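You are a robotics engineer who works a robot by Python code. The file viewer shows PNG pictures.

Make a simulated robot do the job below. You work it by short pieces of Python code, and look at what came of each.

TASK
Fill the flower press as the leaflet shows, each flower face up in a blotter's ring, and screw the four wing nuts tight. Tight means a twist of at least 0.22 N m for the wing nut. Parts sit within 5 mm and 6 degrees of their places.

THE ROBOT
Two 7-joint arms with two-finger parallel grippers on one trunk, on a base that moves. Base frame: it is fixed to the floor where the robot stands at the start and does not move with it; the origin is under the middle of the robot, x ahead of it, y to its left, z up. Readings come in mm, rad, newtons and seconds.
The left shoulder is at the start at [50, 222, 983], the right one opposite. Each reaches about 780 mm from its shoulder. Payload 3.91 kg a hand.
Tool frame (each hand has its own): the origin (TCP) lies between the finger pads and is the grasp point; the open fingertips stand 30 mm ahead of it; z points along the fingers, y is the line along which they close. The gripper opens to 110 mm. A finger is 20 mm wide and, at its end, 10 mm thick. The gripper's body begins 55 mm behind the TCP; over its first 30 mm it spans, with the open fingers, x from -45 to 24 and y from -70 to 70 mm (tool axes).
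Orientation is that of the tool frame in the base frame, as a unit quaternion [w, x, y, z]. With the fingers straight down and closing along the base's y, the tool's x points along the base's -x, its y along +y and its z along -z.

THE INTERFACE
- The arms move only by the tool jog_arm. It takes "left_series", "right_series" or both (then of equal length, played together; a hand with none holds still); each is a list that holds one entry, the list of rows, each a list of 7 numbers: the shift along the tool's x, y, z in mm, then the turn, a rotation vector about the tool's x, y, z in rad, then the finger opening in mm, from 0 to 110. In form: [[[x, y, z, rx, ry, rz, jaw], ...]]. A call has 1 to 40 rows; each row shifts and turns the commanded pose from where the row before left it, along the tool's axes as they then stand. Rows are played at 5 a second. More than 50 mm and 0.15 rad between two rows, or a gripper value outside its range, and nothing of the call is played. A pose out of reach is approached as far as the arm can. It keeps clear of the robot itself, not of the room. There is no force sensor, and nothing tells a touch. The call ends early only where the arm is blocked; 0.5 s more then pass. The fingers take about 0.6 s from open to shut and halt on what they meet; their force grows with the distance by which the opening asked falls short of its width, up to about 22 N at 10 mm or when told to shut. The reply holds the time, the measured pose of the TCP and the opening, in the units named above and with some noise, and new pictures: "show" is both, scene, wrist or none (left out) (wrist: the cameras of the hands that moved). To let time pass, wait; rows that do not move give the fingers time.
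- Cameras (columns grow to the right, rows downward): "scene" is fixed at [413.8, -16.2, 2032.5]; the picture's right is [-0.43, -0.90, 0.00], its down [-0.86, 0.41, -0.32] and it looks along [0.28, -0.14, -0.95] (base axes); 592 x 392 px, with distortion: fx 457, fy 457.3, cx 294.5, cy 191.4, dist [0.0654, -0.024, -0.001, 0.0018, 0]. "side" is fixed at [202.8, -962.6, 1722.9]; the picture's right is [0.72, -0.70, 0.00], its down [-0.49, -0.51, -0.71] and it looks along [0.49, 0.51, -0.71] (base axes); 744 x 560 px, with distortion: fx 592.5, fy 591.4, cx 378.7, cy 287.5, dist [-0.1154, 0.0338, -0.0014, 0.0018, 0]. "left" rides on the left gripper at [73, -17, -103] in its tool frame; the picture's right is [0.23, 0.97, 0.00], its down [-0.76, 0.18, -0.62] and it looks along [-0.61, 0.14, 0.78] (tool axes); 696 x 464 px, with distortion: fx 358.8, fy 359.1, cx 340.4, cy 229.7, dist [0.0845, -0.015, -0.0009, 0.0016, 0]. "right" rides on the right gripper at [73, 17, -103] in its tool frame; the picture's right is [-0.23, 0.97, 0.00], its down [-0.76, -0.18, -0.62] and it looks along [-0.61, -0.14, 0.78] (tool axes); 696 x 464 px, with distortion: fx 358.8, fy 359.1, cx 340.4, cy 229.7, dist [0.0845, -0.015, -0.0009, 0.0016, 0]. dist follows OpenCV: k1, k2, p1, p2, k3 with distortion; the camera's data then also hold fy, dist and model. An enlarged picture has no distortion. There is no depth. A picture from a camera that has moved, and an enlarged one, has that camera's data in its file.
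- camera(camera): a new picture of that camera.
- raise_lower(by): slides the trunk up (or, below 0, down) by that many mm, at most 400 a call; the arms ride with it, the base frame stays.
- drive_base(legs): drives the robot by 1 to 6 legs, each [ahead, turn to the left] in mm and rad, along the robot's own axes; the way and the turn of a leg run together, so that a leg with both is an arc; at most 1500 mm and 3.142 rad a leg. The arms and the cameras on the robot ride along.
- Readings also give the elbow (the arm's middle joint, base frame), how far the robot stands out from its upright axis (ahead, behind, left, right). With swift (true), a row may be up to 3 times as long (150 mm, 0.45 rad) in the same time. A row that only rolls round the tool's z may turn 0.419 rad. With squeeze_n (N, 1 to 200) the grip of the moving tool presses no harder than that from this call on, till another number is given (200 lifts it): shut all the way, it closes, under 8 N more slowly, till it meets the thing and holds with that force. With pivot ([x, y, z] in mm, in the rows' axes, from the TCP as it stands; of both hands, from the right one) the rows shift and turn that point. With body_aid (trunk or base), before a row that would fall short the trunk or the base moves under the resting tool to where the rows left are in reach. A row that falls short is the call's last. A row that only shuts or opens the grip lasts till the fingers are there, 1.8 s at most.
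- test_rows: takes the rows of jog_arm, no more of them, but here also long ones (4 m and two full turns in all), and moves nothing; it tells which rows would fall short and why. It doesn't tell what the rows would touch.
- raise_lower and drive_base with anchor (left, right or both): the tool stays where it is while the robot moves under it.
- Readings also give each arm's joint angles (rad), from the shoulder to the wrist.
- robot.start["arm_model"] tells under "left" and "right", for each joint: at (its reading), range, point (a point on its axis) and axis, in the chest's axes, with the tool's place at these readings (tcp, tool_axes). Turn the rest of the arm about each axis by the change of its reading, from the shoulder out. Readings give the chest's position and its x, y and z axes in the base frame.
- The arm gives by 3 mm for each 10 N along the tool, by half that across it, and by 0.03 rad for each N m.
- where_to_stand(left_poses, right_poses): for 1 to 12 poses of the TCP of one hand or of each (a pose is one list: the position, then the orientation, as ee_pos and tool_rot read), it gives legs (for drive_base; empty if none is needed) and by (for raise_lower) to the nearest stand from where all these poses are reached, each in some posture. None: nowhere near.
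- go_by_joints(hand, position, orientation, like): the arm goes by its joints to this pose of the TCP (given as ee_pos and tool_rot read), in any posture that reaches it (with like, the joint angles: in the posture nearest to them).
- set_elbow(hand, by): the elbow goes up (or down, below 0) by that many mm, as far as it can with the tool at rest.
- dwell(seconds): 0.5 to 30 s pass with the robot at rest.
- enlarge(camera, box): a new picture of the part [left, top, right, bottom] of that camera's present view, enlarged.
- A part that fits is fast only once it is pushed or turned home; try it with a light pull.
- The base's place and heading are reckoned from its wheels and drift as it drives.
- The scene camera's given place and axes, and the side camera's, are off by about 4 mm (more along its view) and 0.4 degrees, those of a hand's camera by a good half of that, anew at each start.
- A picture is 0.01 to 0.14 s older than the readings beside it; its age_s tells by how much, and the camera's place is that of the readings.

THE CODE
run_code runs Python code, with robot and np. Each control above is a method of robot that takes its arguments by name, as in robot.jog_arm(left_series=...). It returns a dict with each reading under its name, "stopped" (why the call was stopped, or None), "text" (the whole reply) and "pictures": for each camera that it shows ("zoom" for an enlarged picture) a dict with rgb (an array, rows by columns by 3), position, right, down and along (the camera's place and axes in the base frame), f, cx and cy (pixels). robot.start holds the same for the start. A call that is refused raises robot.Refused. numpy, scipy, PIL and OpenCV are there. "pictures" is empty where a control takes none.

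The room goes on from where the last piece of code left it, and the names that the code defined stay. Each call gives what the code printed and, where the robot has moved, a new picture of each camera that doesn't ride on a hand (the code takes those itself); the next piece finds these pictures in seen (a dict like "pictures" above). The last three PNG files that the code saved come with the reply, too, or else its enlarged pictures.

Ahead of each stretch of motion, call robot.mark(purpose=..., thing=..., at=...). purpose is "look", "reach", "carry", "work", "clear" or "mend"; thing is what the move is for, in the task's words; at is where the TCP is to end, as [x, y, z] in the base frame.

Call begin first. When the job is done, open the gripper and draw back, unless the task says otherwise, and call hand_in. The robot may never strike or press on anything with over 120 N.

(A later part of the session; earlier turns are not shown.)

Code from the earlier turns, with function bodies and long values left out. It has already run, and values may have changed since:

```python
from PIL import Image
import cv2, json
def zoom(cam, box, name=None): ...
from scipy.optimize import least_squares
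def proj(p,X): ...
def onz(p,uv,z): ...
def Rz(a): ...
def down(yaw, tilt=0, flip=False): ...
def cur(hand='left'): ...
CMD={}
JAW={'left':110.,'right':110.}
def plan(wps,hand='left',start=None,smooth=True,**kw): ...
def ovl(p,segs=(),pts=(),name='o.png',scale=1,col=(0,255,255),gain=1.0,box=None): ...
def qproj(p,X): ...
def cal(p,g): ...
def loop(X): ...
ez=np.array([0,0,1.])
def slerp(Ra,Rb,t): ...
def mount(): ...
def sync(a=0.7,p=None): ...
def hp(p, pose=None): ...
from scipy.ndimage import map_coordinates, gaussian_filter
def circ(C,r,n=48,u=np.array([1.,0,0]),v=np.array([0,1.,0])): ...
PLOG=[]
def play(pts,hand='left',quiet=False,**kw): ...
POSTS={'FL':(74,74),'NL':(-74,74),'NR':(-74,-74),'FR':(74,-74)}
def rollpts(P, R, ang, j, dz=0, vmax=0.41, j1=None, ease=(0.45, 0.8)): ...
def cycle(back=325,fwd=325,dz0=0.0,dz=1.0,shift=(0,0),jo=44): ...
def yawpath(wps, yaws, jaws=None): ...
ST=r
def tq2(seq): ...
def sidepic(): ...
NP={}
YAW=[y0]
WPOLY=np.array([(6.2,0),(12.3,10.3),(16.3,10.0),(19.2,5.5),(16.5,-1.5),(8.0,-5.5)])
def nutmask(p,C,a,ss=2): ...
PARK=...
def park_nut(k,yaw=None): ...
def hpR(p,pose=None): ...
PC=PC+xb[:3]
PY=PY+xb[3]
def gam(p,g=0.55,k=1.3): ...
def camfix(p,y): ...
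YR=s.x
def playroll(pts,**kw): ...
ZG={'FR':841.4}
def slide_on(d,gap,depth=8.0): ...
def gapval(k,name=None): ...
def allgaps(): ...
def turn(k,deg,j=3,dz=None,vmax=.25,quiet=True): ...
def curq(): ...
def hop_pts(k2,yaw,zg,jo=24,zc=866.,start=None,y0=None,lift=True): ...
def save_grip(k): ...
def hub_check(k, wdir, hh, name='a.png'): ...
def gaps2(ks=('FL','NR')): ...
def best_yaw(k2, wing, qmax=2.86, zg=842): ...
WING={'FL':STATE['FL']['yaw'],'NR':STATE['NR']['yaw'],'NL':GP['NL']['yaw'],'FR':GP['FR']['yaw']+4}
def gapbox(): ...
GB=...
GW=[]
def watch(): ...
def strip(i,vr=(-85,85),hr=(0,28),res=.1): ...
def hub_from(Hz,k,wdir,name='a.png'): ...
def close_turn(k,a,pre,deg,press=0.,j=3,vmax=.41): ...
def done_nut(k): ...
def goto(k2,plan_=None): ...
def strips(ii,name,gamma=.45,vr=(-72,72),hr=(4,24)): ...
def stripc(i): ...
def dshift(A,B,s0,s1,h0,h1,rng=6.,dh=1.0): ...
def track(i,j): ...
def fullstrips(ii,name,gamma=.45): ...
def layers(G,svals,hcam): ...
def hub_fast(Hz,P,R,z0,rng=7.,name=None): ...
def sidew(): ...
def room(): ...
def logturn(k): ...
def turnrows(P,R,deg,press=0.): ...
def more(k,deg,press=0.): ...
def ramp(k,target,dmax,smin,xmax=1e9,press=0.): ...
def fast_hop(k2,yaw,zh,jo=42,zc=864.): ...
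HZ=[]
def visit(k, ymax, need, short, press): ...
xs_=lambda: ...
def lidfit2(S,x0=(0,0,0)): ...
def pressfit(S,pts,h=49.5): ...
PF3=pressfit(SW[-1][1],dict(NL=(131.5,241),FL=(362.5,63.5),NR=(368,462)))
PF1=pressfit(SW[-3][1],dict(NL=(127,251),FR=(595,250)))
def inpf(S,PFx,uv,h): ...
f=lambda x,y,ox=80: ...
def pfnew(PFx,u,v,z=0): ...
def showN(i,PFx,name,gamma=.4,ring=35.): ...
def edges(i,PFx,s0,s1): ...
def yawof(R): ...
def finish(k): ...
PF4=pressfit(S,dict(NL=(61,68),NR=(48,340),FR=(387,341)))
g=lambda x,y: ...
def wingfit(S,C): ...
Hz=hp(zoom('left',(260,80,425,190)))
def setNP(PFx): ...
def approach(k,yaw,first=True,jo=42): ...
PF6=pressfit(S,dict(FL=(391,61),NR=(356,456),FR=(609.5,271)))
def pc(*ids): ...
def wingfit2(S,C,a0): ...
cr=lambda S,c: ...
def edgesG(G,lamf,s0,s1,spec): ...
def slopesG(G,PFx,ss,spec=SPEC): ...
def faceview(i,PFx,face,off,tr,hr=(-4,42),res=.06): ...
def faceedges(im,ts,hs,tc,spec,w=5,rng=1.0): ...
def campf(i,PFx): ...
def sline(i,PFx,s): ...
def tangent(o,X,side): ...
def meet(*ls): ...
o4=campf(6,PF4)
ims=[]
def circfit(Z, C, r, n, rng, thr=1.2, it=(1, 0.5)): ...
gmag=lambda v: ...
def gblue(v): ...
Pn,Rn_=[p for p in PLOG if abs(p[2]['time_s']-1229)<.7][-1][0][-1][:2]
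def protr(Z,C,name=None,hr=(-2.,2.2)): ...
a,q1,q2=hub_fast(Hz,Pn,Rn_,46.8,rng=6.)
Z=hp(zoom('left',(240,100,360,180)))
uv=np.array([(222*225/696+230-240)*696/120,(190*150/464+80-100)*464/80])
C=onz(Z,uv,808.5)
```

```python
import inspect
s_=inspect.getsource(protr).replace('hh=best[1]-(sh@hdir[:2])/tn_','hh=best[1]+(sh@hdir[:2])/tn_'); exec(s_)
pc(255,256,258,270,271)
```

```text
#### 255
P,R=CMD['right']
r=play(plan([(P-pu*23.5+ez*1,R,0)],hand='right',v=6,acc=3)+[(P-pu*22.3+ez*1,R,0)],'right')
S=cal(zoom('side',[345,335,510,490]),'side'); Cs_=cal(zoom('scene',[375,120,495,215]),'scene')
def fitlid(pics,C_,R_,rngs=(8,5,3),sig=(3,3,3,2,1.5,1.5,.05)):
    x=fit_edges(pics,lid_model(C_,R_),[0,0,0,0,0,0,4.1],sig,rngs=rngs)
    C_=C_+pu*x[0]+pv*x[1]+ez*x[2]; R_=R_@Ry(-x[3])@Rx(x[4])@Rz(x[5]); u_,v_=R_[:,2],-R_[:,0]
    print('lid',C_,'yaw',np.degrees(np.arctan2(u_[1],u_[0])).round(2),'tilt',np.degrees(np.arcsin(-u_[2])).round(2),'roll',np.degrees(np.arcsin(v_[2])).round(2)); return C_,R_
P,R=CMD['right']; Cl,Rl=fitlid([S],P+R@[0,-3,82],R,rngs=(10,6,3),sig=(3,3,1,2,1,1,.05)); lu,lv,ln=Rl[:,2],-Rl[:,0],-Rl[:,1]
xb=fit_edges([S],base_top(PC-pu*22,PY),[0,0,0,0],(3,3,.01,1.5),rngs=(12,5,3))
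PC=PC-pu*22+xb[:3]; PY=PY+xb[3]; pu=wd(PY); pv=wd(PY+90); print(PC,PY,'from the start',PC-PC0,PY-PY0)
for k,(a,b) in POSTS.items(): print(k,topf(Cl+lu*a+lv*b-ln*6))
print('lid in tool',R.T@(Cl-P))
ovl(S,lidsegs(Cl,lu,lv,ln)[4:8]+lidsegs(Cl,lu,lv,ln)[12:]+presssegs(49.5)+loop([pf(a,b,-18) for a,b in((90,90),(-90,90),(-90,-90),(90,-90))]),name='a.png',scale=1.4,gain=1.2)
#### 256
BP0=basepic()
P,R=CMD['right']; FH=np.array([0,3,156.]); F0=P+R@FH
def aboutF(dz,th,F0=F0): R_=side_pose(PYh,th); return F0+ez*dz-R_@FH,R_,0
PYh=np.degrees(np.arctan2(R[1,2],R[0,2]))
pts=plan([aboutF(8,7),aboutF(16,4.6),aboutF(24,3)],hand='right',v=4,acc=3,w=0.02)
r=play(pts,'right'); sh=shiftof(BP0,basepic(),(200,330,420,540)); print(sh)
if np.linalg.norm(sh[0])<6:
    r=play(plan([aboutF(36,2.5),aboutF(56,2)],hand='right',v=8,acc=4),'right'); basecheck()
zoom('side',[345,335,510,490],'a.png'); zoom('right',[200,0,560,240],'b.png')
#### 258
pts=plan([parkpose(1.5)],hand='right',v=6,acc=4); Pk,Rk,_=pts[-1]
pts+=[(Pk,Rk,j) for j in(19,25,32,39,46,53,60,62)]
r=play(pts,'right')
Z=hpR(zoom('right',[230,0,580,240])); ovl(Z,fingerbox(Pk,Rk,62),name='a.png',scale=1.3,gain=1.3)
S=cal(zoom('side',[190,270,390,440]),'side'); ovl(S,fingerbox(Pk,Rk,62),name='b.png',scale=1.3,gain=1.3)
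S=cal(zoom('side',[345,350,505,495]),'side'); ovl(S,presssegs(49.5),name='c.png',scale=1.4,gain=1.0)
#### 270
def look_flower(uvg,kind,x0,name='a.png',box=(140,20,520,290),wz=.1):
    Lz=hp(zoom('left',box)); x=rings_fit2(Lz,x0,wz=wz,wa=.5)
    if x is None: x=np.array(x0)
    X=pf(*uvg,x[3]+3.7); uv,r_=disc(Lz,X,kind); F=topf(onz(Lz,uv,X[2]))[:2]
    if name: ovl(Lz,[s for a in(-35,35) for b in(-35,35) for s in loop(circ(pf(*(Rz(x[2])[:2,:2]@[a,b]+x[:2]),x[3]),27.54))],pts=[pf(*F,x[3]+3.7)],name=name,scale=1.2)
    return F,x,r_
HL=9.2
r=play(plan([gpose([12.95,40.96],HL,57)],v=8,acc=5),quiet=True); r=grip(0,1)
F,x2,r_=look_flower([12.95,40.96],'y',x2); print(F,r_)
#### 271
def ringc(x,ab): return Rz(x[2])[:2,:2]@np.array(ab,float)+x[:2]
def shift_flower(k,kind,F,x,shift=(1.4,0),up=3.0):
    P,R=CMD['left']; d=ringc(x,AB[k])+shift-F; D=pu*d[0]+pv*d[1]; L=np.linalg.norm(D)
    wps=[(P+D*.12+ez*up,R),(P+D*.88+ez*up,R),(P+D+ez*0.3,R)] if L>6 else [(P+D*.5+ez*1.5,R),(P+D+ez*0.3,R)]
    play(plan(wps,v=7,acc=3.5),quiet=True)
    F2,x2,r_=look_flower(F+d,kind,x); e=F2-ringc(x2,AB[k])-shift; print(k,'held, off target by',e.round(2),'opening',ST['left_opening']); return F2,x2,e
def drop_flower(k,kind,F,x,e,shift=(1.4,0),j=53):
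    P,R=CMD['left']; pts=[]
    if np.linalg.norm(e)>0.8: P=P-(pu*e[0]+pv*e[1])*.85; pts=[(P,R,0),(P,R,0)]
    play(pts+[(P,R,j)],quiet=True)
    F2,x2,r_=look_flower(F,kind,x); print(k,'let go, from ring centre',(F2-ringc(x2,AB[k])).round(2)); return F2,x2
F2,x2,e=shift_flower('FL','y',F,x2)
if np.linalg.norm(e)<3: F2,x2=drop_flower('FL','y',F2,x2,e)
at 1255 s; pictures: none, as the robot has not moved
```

```python
print(WPOLY)
setNP(PF6); NP['NL']=np.array([636.,-498.,0]); NP['FL']=NP['FL']+[3,.5,0]; NP['FR']=NP['FR']+[1.2,-.2,0]; NP['NR']=NP['NR']+[2.3,1.5,0]
PROT={'NL':.99,'FL':1.04,'NR':1.56,'FR':1.87}; WING.update(NL=-24.,FL=19.,NR=86.,FR=115.5)
def wingang(Z,C,a0):
    # direction of the wings, from the brass seen on two arcs above the hub
    im=Z['rgb'].astype(float); f=np.clip((0.30-im[...,2]/(im[...,0]+1))/0.12+.5,0,1); uv=qproj(Z,C[None])[0]
    yy,xx=np.mgrid[:f.shape[0],:f.shape[1]]; W=(np.hypot(xx-uv[0],yy-uv[1])<230)
    c=lambda a:float((((nutmask(Z,C,a,1)-f)**2)*W).sum()); g=np.arange(a0-24,a0+25,4.); v=[c(a) for a in g]; i=int(np.clip(np.argmin(v),1,len(g)-2))
    return float(g[i]+4*.5*(v[i-1]-v[i+1])/(v[i-1]-2*v[i]+v[i+1]))
def hover_look(k,name='a.png'):
    P,R=CMD['left']; dzr=np.clip(cur()[0][2]-P[2],-2,2); z0=P[2]-(ZG[k]-32)+dzr
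    Z=hp(zoom('left',(260,80,425,190))); a,q1,q2=hub_fast(Z,P,R,z0,rng=7.); m=protr(Z,P+R@a,name=name); aw=wingang(Z,m['C'],WING[k]); HZ.append((ST['time_s'],k,Z,P,R,z0,WING[k]))
    a=R.T@(m['C']-P); print(ST['time_s'],k,'hub',a.round(1),round(q1,2),'tip out',m['h'],m['side'],m['r'],'wings',round(aw,1),'expected',round(WING[k]),'q7',ST['left_joint angles'][6],'dz',round(float(dzr),1)); assert q1>1.2 and m['e'][0]<.05
    return a,aw,m,dzr
P,R=CMD['left']; Ph=np.array([*NP['NL'][:2],ZG['NL']+15]); Rn=down(-24,0,True)
robot.mark(purpose='mend',thing='wing nut',at=[float(v) for v in Ph-ez*15])
play([(P+ez*6,R,3),(P+ez*14,R,3),(P+ez*18+(Ph-P)*[.35,.35,0],R,24),(Ph+ez*1-(Ph-P)*[.15,.15,0],Rn,30),(Ph,Rn,30)],quiet=True); YAW[0]=-24.; sync(.6)
a,aw,m,dzr=hover_look('NL')
```

```text
[[ 6.2  0. ]
 [12.3 10.3]
 [16.3 10. ]
 [19.2  5.5]
 [16.5 -1.5]
 [ 8.  -5.5]]
sync [-0.73  0.59  2.15] [0.15 0.02 0.1 ]
1256.3 NL hub [-2.1 -0.2 49.4] 1.83 tip out 1.025 -0.042 [6.23, 2.05] wings -15.7 expected -24 q7 -1.756 dz 1.1
at 1257 s; pictures: scene, side, a.png
```

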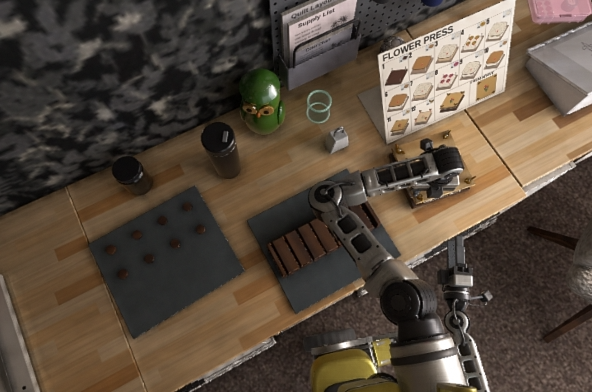

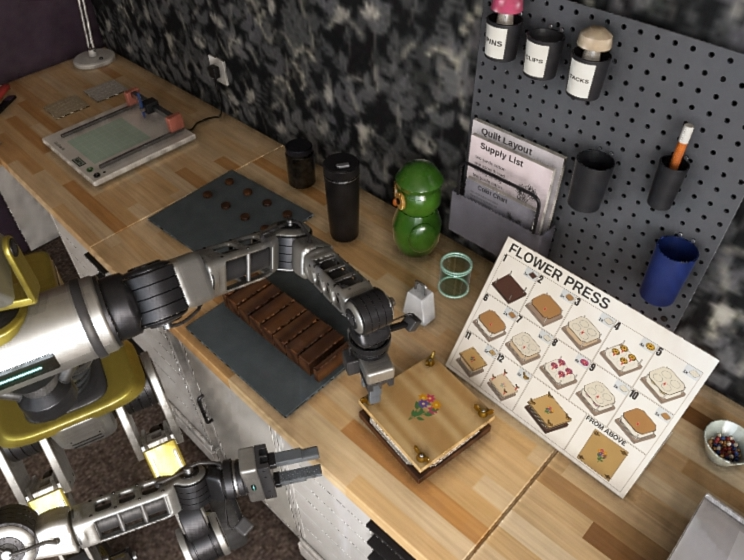

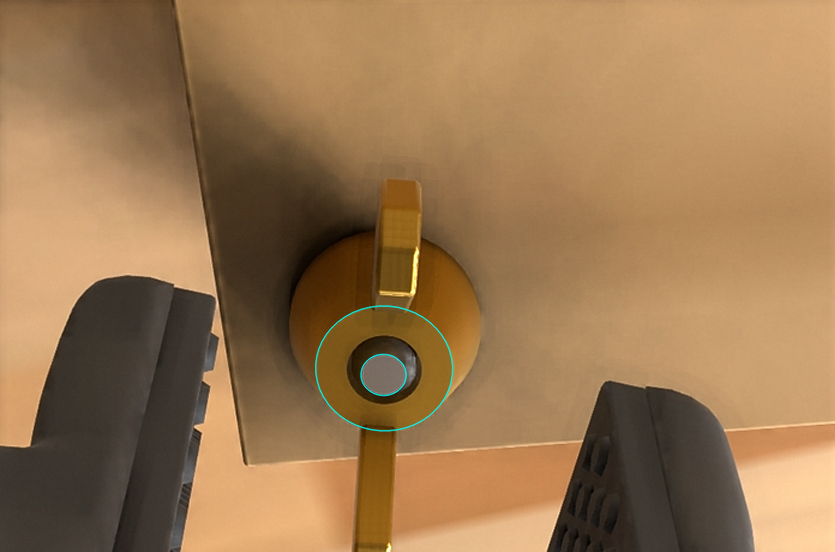

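```python
def hubtool(a,m):
    t,M=mount(); return t+(a-t)*6.25/m['r'][0]
P,R=CMD['left']; at=hubtool(a,m); print(at); Rn=down(-18,0,True); Pg=P+R@at+ez*32.0-Rn@[0,-.1,0]
play([(P+(Pg-P)*[.7,.7,.45],slerp(R,Rn,.6),28),(P+(Pg-P)*[1,1,.87],Rn,22),(Pg,Rn,18)]); YAW[0]=-18.
Z=hp(zoom('left',(260,100,425,210))); m2=protr(Z,Pg-ez*32,name='a.png'); print(m2,hubtool(Rn.T@(m2['C']-Pg),m2))
R0_=robot.camera(camera='right')['pictures']['right']; pr=camfix(hpR(R0_),YR); uv=proj(pr,pfnew(PF6,-74,74,52))[0]; print(uv)
ZR=zoom('right',(uv[0]-45,uv[1]-30,uv[0]+45,uv[1]+30)); Image.fromarray(gam(ZR,.7,1.)).rotate(-90,expand=True).save('b.png')
```

```text
[-2.36 -0.13 49.92]
t=1257.9 P [ 633.4 -497.3  839.3] dP [-0.01 -0.72  1.07] dR [0.   0.   0.05] jaw 17.9 q [-0.9   1.02  1.04  2.05  1.3  -1.77 -1.65] elb [ 676. -217.  976.] chest z 1071.6
{'h': 0.993, 'h0': 0.9, 'side': -0.032, 'r': [6.21, 2.04], 'e': [0.01, 0.004], 'C': array([ 633.8 , -496.2 ,  806.23])} [-0.22 -0.38 32.86]
[342.79 209.66]
at 1258 s; pictures: scene, side, a.png, b.png
```

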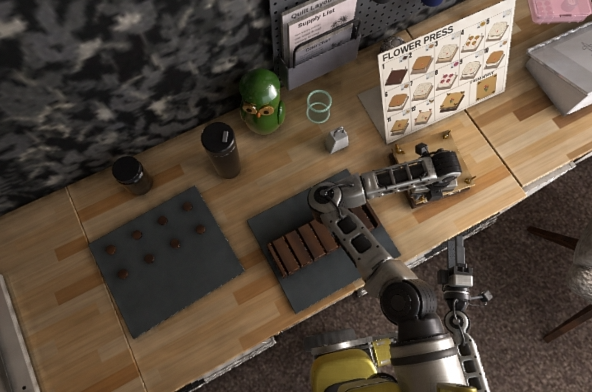

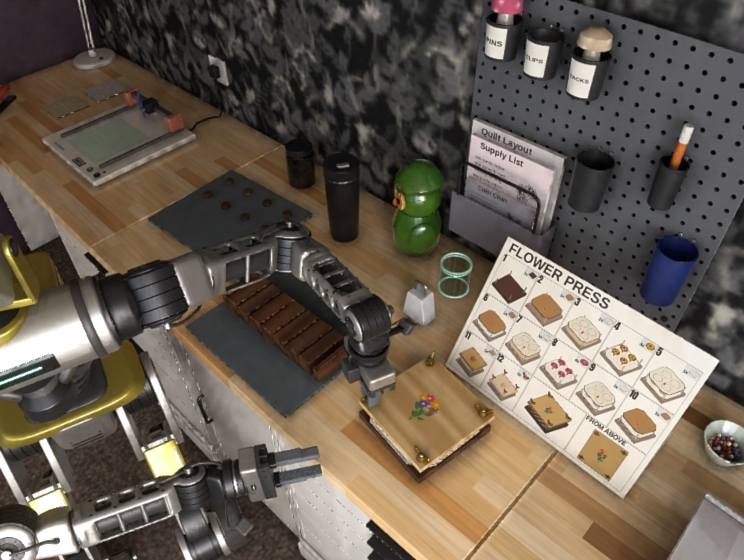

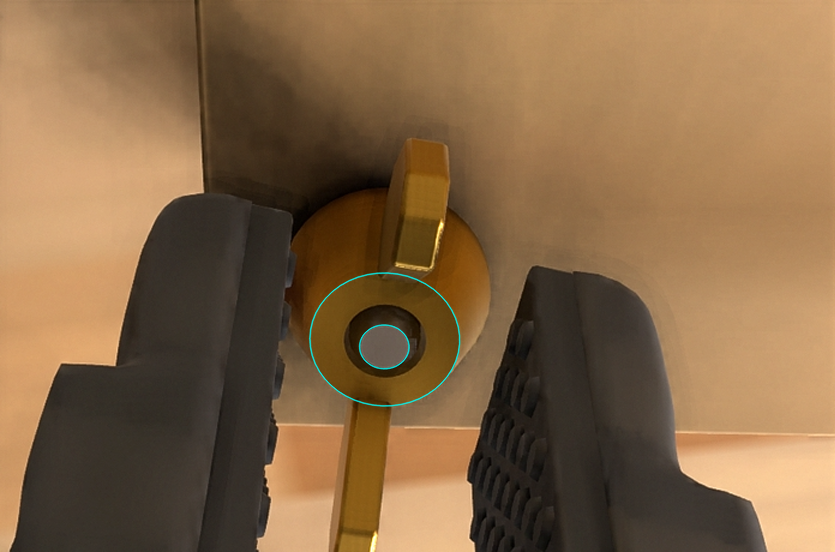

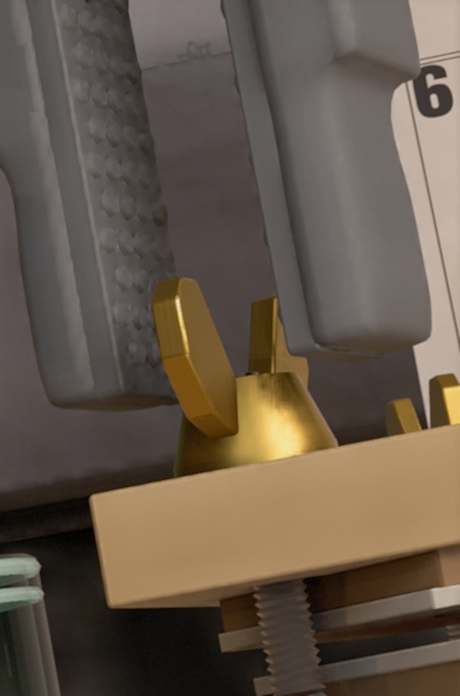

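```python
def pic_base(): return zoom('right',GB[0])['rgb']
def imshift(A,B,box):
    x0,y0,x1,y1=box; g=lambda im:(lambda a:cv2.GaussianBlur(a,(0,0),1.2)-cv2.GaussianBlur(a,(0,0),8))(np.log(cv2.cvtColor(im,cv2.COLOR_RGB2GRAY).astype(np.float32)+5))
    m=40; X0_,Y0_=max(0,x0-m),max(0,y0-m); M=cv2.matchTemplate(g(B)[Y0_:y1+m,X0_:x1+m],g(A)[y0:y1,x0:x1],cv2.TM_CCOEFF_NORMED); y,x=np.unravel_index(M.argmax(),M.shape)
    return x+X0_-x0,y+Y0_-y0,round(float(M.max()),2)
def stroke_ccw(k,ymax,dz=0.,dxy=(0,0)):
    P,R=CMD['left']; deg=ymax-YAW[0]; P1=P+R@[dxy[0],dxy[1],dz]
    pts=[(P1,R,0)]+rollpts(P1,R,-np.radians(deg),0,dz=-deg/360); s=tq2(pts); assert 'every' in s,s
    playroll(pts,quiet=True); YAW[0]=ymax; PROT[k]-=deg/360; print(ST['time_s'],k,'stroke',round(deg),'opening',ST['left_opening'],'q7',ST['left_joint angles'][6]); assert ST['left_opening']<4.5
def uncyc(k,n,a=322):
    for i in range(n):
        pts=cycle(back=-a,fwd=-a,dz=-(a+38)/360); s=tq2(pts); assert 'every' in s,s
        playroll(pts,quiet=True); PROT[k]-=(a+38)/360; print(ST['time_s'],k,'tip out',round(PROT[k],2),'opening',ST['left_opening'],'dP',(cur()[0]-CMD['left'][0]).round(1)); assert ST['left_opening']<4.5
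SPa=sidepic(); A0_=pic_base()
robot.mark(purpose='mend',thing='wing nut',at=[float(v) for v in CMD['left'][0]+ez*4])
stroke_ccw('NL',240.,dz=.6,dxy=(-.2,-.25)); print(imshift(A0_,pic_base(),(300,100,690,400)))
uncyc('NL',2)
Z=hp(zoom('left',(260,100,425,210)),); Image.fromarray(Z['rgb']).save('a.png'); print(imshift(A0_,pic_base(),(300,100,690,400)))
ZR=zoom('right',(298,180,388,240)); Image.fromarray(gam(ZR,.7,1.)).rotate(-90,expand=True).save('b.png'); Image.fromarray(A0_).save('c.png')
```

```text
1261.3 NL stroke 258 opening 2.5 q7 2.806
(np.int64(0), np.int64(-1), 0.99)
1269.8 NL tip out -0.73 opening 2.5 dP [ 0.5 -1.5  0.6]
1278.2 NL tip out -1.73 opening 11.0 dP [ 0.6 -1.5 -0.4]
Traceback (most recent call last):
  File "code417", line 17, in <module>
    uncyc('NL',2)
    ~~~~~^^^^^^^^
  File "code417", line 13, in uncyc
    playroll(pts,quiet=True); PROT[k]-=(a+38)/360; print(ST['time_s'],k,'tip out',round(PROT[k],2),'opening',ST['left_opening'],'dP',(cur()[0]-CMD['left'][0]).round(1)); assert ST['left_opening']<4.5
                                                                                                                                                                                 ^^^^^^^^^^^^^^^^^^^^^^
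AssertionError
at 1278 s; pictures: scene, side, 1962_zoom.png, 1963_zoom.png, 1966_zoom.png
```

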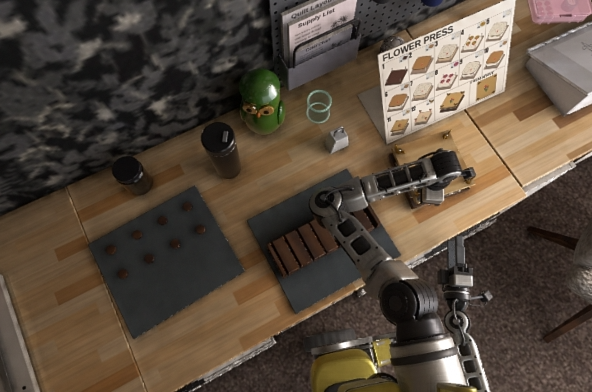

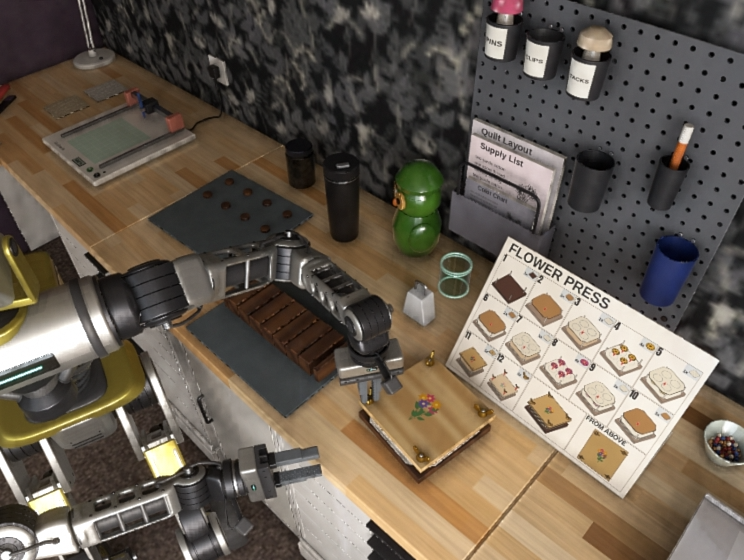

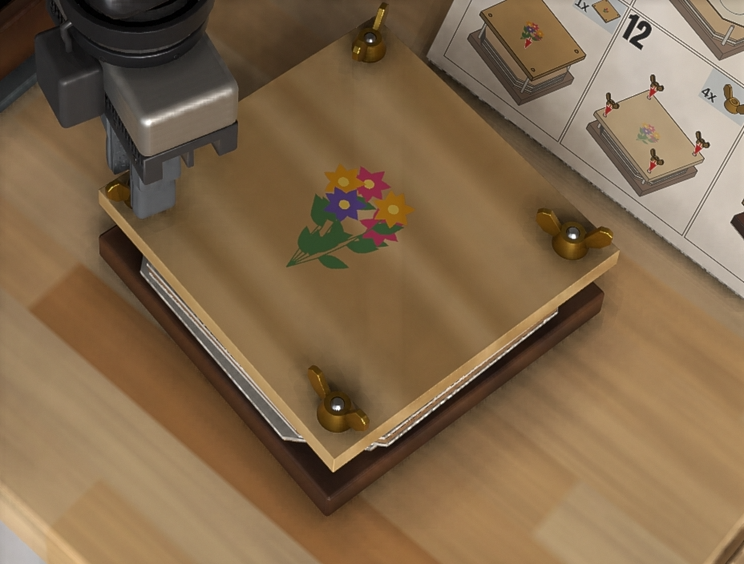

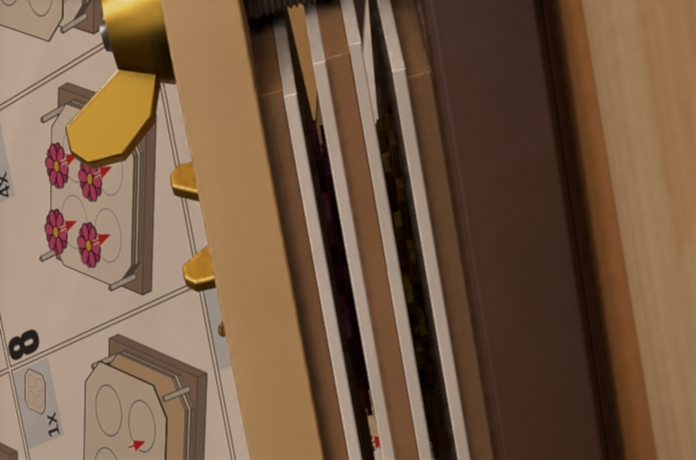

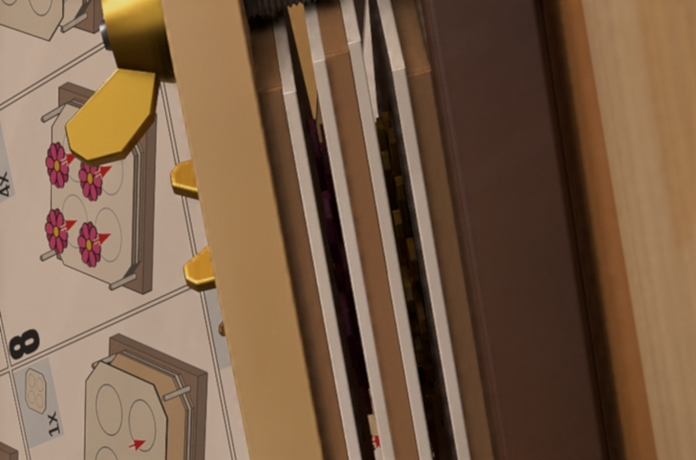

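```python
Z=hp(zoom('left',(260,100,425,210)),); Image.fromarray(Z['rgb']).save('a.png'); print(imshift(A0_,pic_base(),(300,100,690,400)))
ZR=zoom('right',(298,180,388,240)); Image.fromarray(gam(ZR,.7,1.)).rotate(-90,expand=True).save('b.png')
P,R=CMD['left']; m2=protr(Z,P-ez*30,name='c.png',hr=(-3.5,1)); print(m2,hubtool(R.T@(m2['C']-P),m2))
```

```text
(np.int64(0), np.int64(1), 0.99)
{'h': -3.718, 'h0': -3.5, 'side': -0.137, 'r': [6.01, 2.21], 'e': [0.089, 0.03], 'C': array([ 633.21, -495.76,  810.35])} [-3.34  1.03 35.28]
at 1282 s; pictures: a.png, b.png, c.png
```

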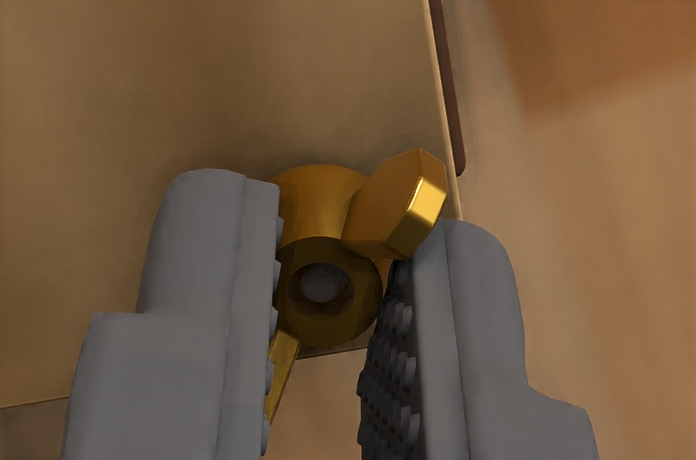

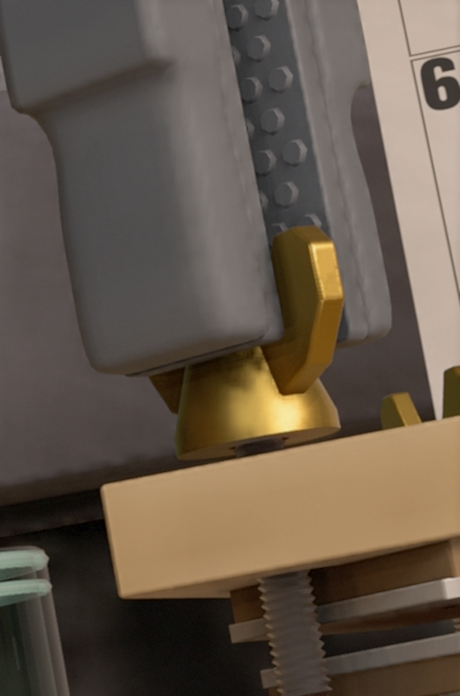

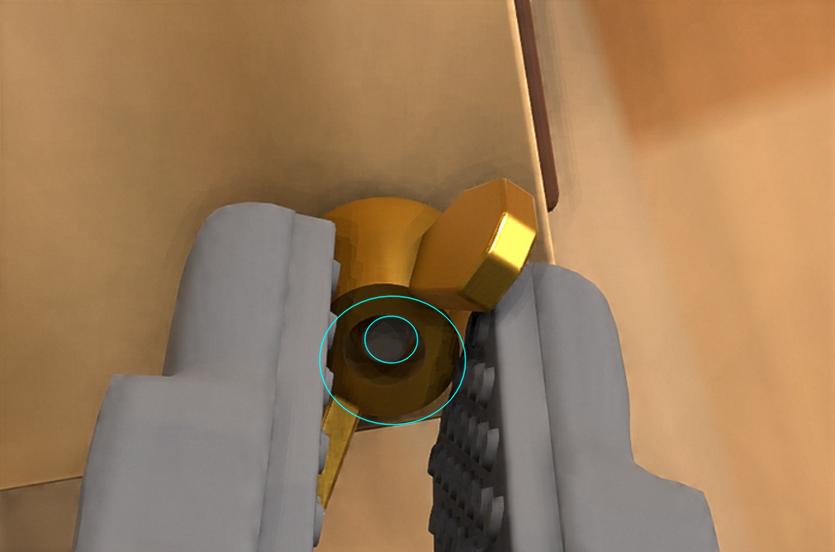

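```python
P,R=CMD['left']; play([(P,R,20),(P+ez*2.4,R,20),(P+ez*2.4,R,0)],quiet=True); print(ST['left_opening']); assert ST['left_opening']<4.5
uncyc('NL',2)
def pull(k):
    A=pic_base(); bx=(298,180,388,240); An=zoom('right',bx)['rgb']; P,R=CMD['left']; play([(P+ez*1.5,R,0),(P+ez*3,R,0)],quiet=True); B=pic_base(); Bn=zoom('right',bx)
    s=imshift(A,B,(300,150,560,420)); print('pull: press moved',s,'near-left corner',imshift(An,Bn['rgb'],(480,200,650,400)),'hand',(cur()[0]-CMD['left'][0]).round(1),ST['left_opening'])
    Image.fromarray(gam(Bn,.7,1.)).rotate(-90,expand=True).save('b.png'); return s
pull('NL')
```

```text
2.7
1295.3 NL tip out -2.73 opening 2.7 dP [-1.2 -0.9  1.9]
1303.5 NL tip out -3.73 opening 2.7 dP [-0.1 -0.5  1.1]
pull: press moved (np.int64(0), np.int64(1), 1.0) near-left corner (np.int64(0), np.int64(1), 0.99) hand [-0.3 -0.   2.7] 2.7
at 1305 s; pictures: scene, side, b.png
```

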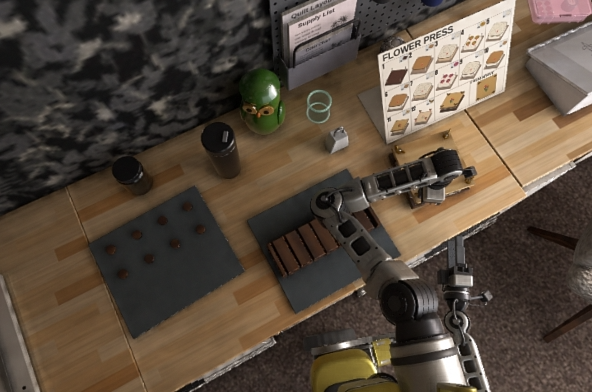

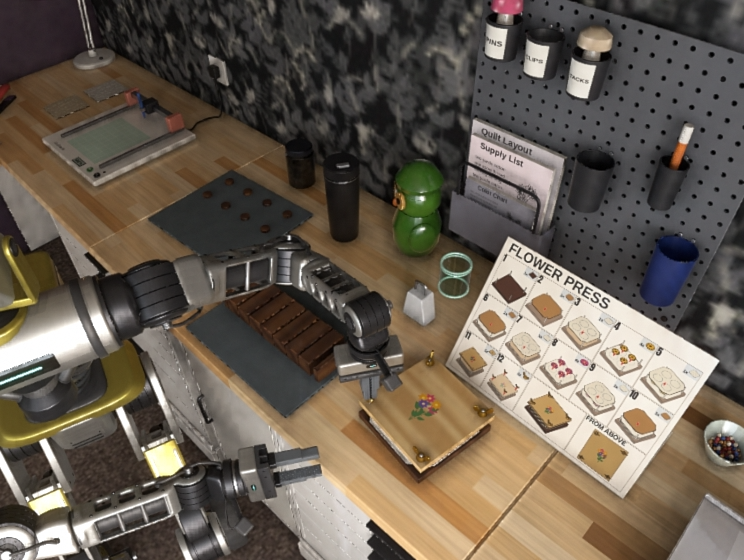

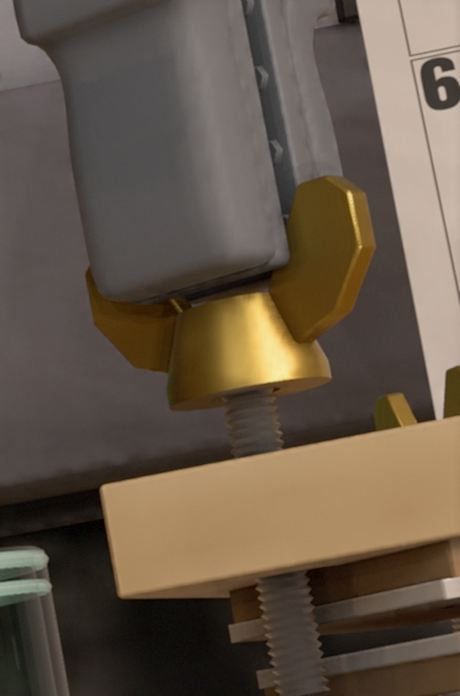

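```python
for k in PROT: ZG[k]=837.4-({'NL':1.,'FL':1.04,'NR':1.56,'FR':1.87}[k]-1.)
def hover_look(k,name='a.png',rng=7.):
    P,R=CMD['left']; z0=P[2]-(ZG[k]-32)
    Z=hp(zoom('left',(260,80,425,190))); a,q1,q2=hub_fast(Z,P,R,z0,rng=rng); m=protr(Z,P+R@a,name=name); aw=wingang(Z,m['C'],WING[k]); HZ.append((ST['time_s'],k,Z,P,R,z0,WING[k]))
    at=hubtool(R.T@(m['C']-P),m); print(ST['time_s'],k,'hub',at.round(1),round(q1,2),'tip out',m['h'],m['side'],m['r'],'wings',round(aw,1),'expected',round(WING[k]),'q7',ST['left_joint angles'][6]); assert q1>1.2 and m['e'][0]<.05 and abs(at[2]-z0)<4.5
    return at,aw,m
def to_nut2(k,yaw,jo=26,w=0.38,zc=872):
    P,R=CMD['left']; y0=YAW[0]; Ph=np.array([*NP[k][:2],ZG[k]+17]); z=lambda q,h:np.array([q[0],q[1],h])
    first=[(P,R,18)]+plan([(P+ez*16,R,20)],start=(P,R,18),v=16,acc=16)
    P1=first[-1][0]; d=(Ph-P1)*[1,1,0]
    wps=[z(P1,P1[2]+(850-P1[2])*.6),z(P1+d*.15,857),z(P1+d*.55,zc),z(P1+d*.92,zc-4),Ph]
    pts=first+plan(yawpath(wps,[y0+(yaw-y0)*f for f in(.15,.36,.62,.86,1)],[jo]*5),start=first[-1],v=42,w=w,acc=20)
    s=tq2(pts); print(len(pts),s); assert 'every' in s
    robot.mark(purpose='mend',thing='wing nut',at=[float(Ph[0]),float(Ph[1]),float(ZG[k])])
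    play(pts,swift=True,quiet=True); YAW[0]=yaw
print(PARK)
park_nut('NL',240.)
Z=hp(zoom('left',(260,100,425,210))); Image.fromarray(Z['rgb']).save('c.png')
to_nut2('FL',19.)
at,aw,m=hover_look('FL')
zoom('side',[340,320,460,410],'b.png')
```

```text
{'FR': array([ 735. , -450. ,  783.3]), 'FL': array([ 782. , -455. ,  783.3]), 'NL': array([ 688. , -443. ,  783.3]), 'NR': array([ 641. , -435. ,  783.3])}
8 every row is in reach
t=1306.8 P [ 687.5 -443.3  784.5] dP [-0.5 -0.3  1.2] dR [ 0.06 -0.1   0.  ] jaw 2.7 q [-0.86  0.75  1.04  1.97  1.1  -1.76  2.52] elb [ 644. -161.  928.] chest z 1070.9
15 every row is in reach
1310.4 FL hub [-1.8 -2.1 48. ] 1.22 tip out 1.007 -0.052 [6.29, 2.07] wings 27.4 expected 19 q7 -1.517
at 1310 s; pictures: scene, side, c.png, a.png, b.png
```

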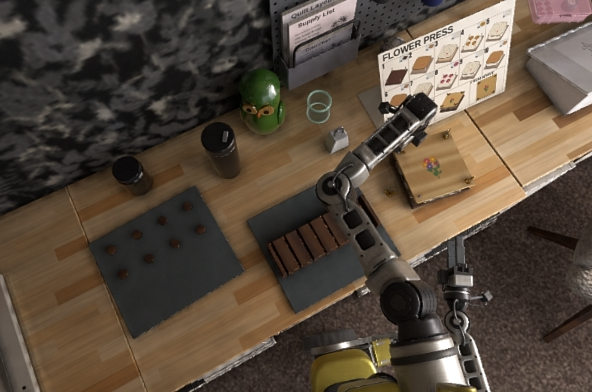

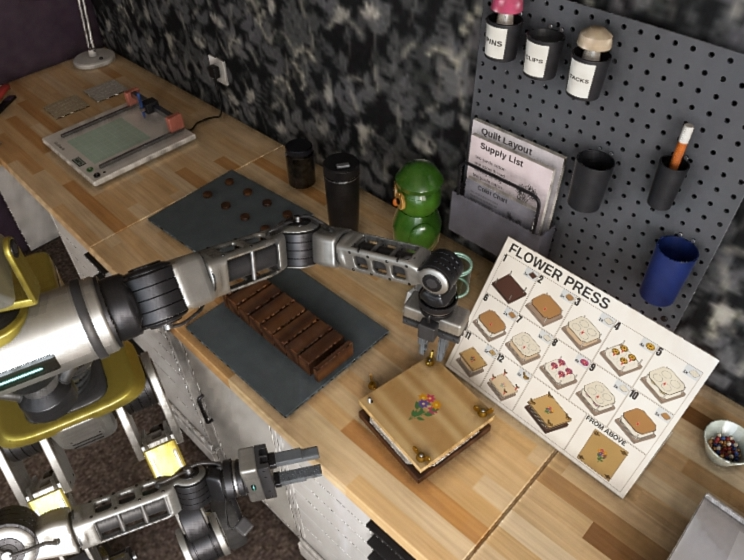

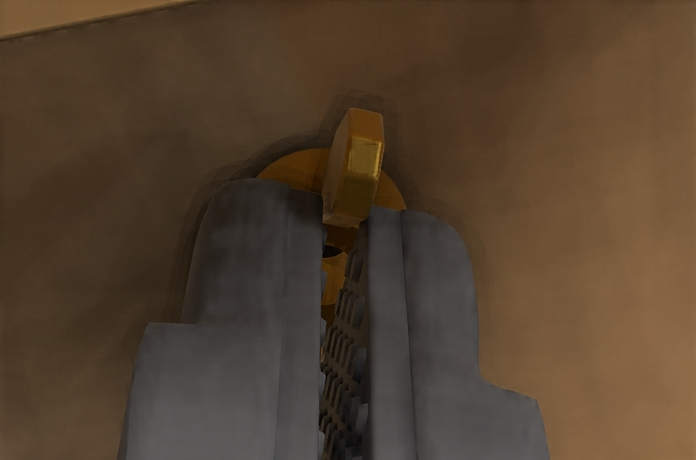

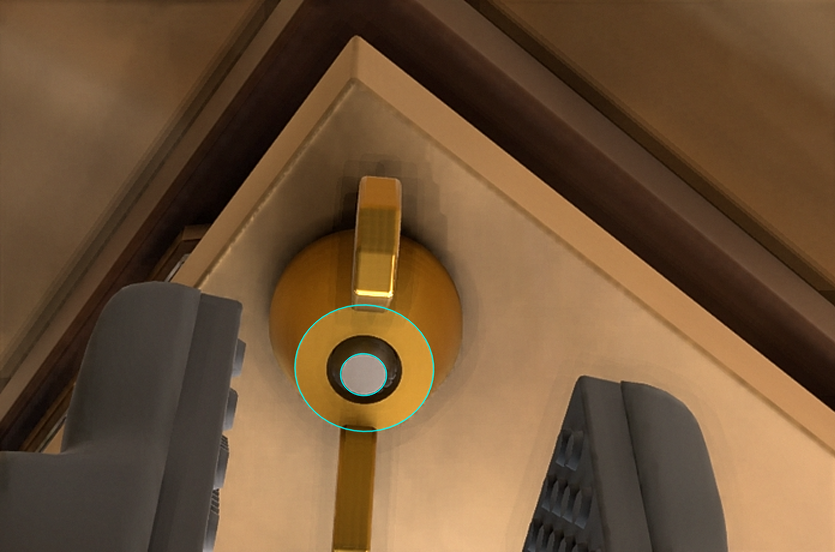

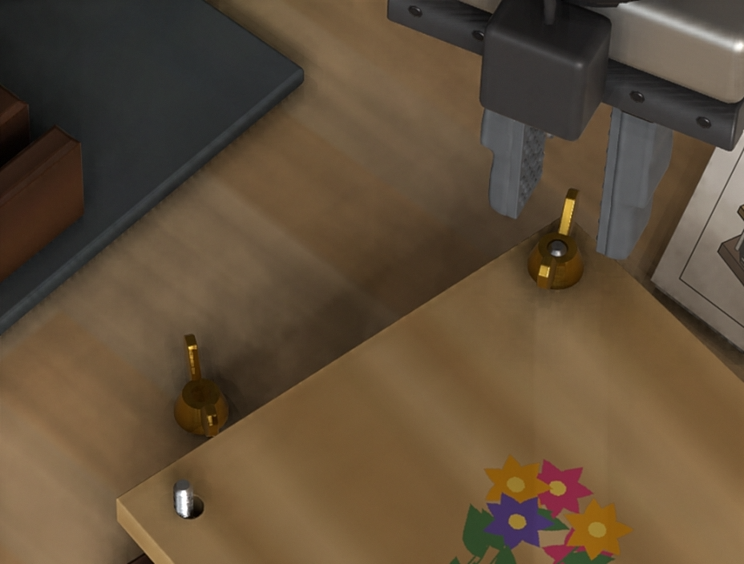

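```python
def descend(k,at,yaw,zt=33.2,jo=22):
    P,R=CMD['left']; Rn=down(yaw,0,True); Pg=P+R@at+ez*zt-Rn@[0,-.1,0]; j0=JAW['left']
    play([(P+(Pg-P)*[.7,.7,.42],slerp(R,Rn,.6),j0),(P+(Pg-P)*[1,1,.85],Rn,jo),(Pg,Rn,jo)],quiet=True); YAW[0]=yaw
    Z=hp(zoom('left',(260,100,425,210))); m2=protr(Z,Pg-ez*(zt+.5),name='a.png'); a2=hubtool(Rn.T@(m2['C']-Pg),m2); print('  down: hub',a2.round(1),'tip out',m2['h'],m2['e']); assert m2['e'][0]<.05 and np.abs(a2[:2]).max()<2
    NP[k]=(Pg+Rn@a2)*[1,1,0]; return a2,m2
def unscrew(k,a2,ymax,n,zt=33.2):
    robot.mark(purpose='mend',thing='wing nut',at=[float(v) for v in CMD['left'][0]+ez*5])
    dz=a2[2]-zt; stroke_ccw(k,ymax,dz=dz if abs(dz)>.6 else 0,dxy=(a2[0]*.7,(a2[1]+.1)*.7)); uncyc(k,n); return pull(k)
PROT['FL']=m['h']
a2,m2=descend('FL',at,26.)
print(onz(cal(seen['side'],'side'),(447,362),740))
unscrew('FL',a2,270.,4)
ZR=zoom('right',(330,130,420,190)); Image.fromarray(gam(ZR,.7,1.)).rotate(-90,expand=True).save('c.png')
```

```text
down: hub [ 0.2 -0.6 35.2] tip out 0.965 [0.009, 0.016]
[ 840.83 -513.35  740.  ]
1314.2 FL stroke 244 opening 2.4 q7 2.833
1322.4 FL tip out -0.67 opening 2.4 dP [-0.4  0.1  1.6]
1330.8 FL tip out -1.67 opening 2.4 dP [0.7 0.3 2.9]
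1338.8 FL tip out -2.67 opening 2.4 dP [0.9 0.6 3.3]
1347.0 FL tip out -3.67 opening 2.4 dP [ 0.  -0.   2.9]
pull: press moved (np.int64(1), np.int64(-2), 0.99) near-left corner (np.int64(1), np.int64(-1), 0.98) hand [ 0.5 -0.7  3.3] 2.4
at 1348 s; pictures: scene, side, a.png, b.png, c.png
```

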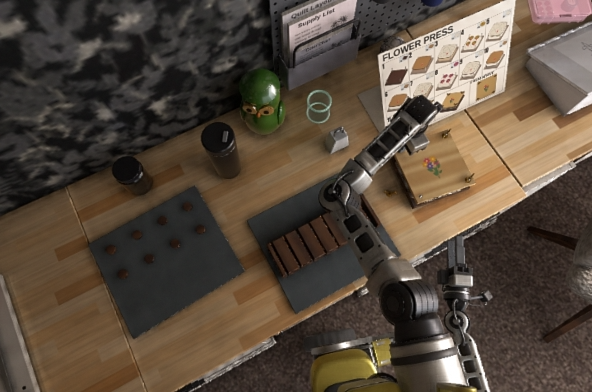

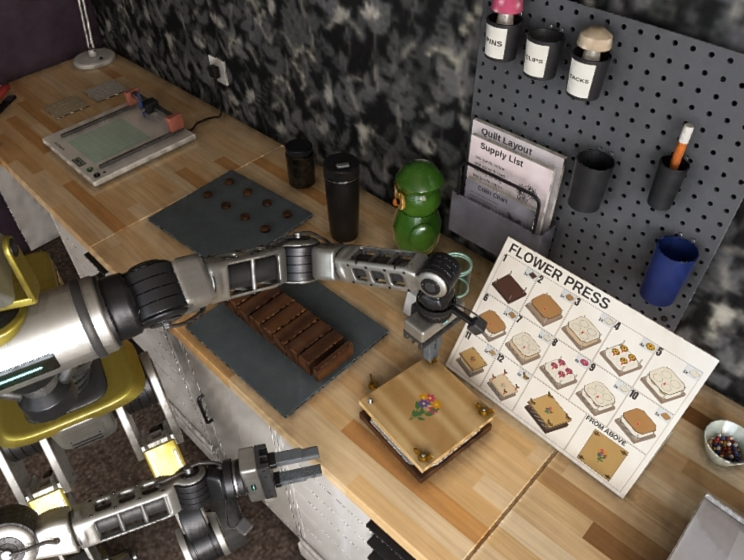

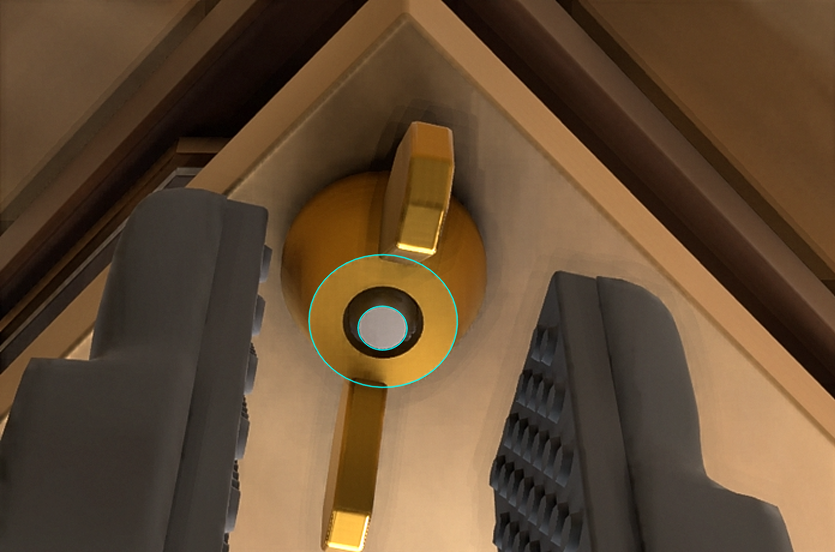

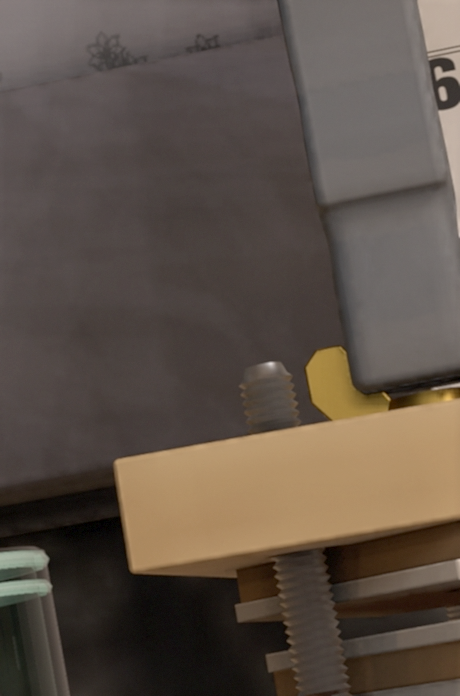

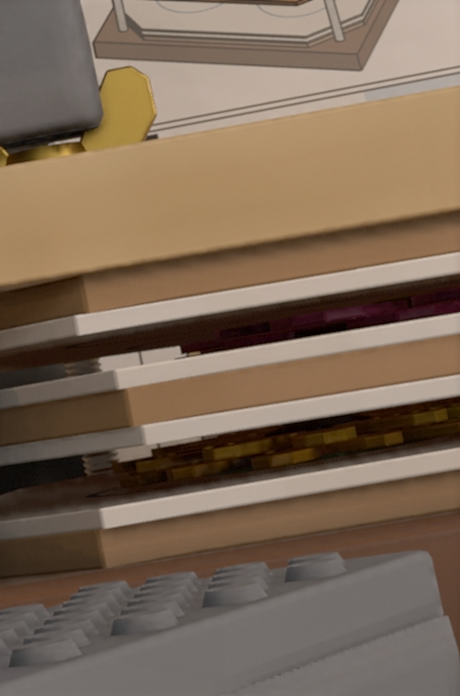

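```python
PARK['FL'][2]=782.2
park_nut('FL',262.)
to_nut2('FR',112.,zc=876)
at,aw,m=hover_look('FR')
zoom('side',[340,320,520,455],'b.png')
```

```text
8 every row is in reach
t=1349.9 P [ 783.8 -454.8  785.6] dP [1.8 0.2 3.4] dR [-0.24  0.1  -0.03] jaw 2.4 q [-0.73  0.85  1.1   1.57  1.05 -1.76  2.6 ] elb [ 655. -199.  931.] chest z 1071.2
12 every row is in reach
1353.1 FR hub [ 0.3  3.  52. ] 1.91 tip out 1.858 -0.012 [6.13, 2.02] wings 112.0 expected 116 q7 0.07
at 1353 s; pictures: scene, side, a.png, b.png
```

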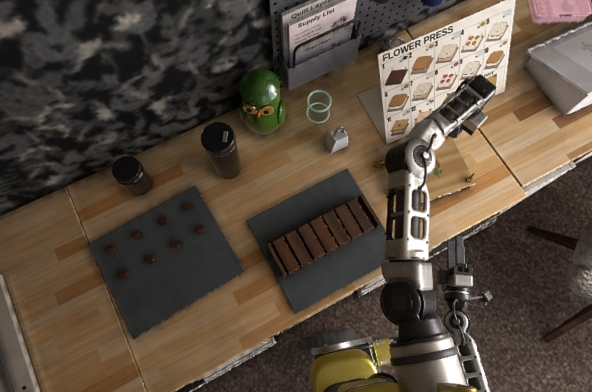

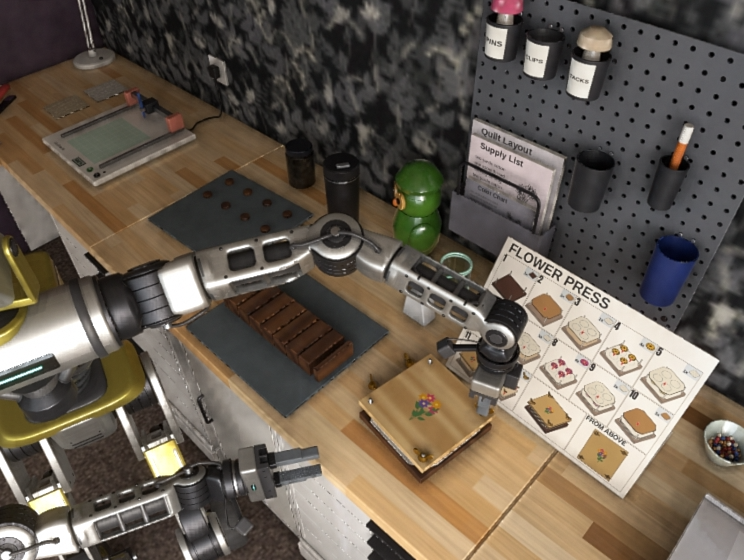

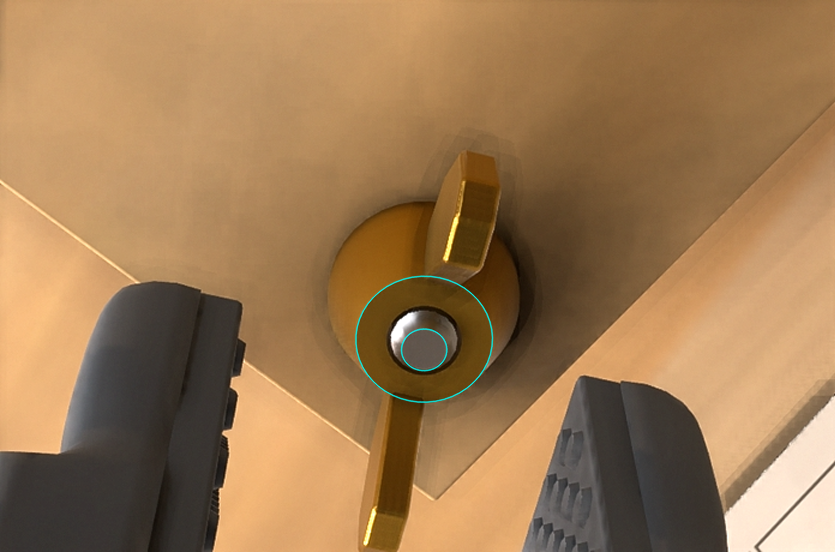

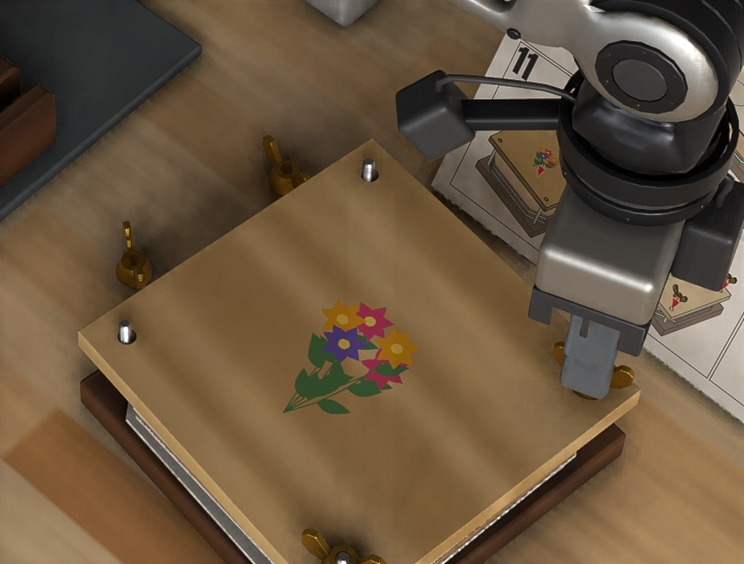

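```python
PROT['FR']=m['h']
a2,m2=descend('FR',at,112.,zt=33.4)
unscrew('FR',a2,272.,5,zt=33.4)
ZR=zoom('right',(290,20,380,80)); Image.fromarray(gam(ZR,.7,1.)).rotate(-90,expand=True).save('c.png')
```

```text
down: hub [-0.7  0.6 35.4] tip out 2.525 [0.074, 0.049]
Traceback (most recent call last):
  File "code423", line 2, in <module>
    a2,m2=descend('FR',at,112.,zt=33.4)
          ~~~~~~~^^^^^^^^^^^^^^^^^^^^^^
  File "code421", line 4, in descend
    Z=hp(zoom('left',(260,100,425,210))); m2=protr(Z,Pg-ez*(zt+.5),name='a.png'); a2=hubtool(Rn.T@(m2['C']-Pg),m2); print('  down: hub',a2.round(1),'tip out',m2['h'],m2['e']); assert m2['e'][0]<.05 and np.abs(a2[:2]).max()<2
                                                                                                                                                                                       ^^^^^^^^^^^^^^^^^^^^^^^^^^^^^^^^^^^^^^^^^
AssertionError
at 1354 s; pictures: scene, side, a.png
```

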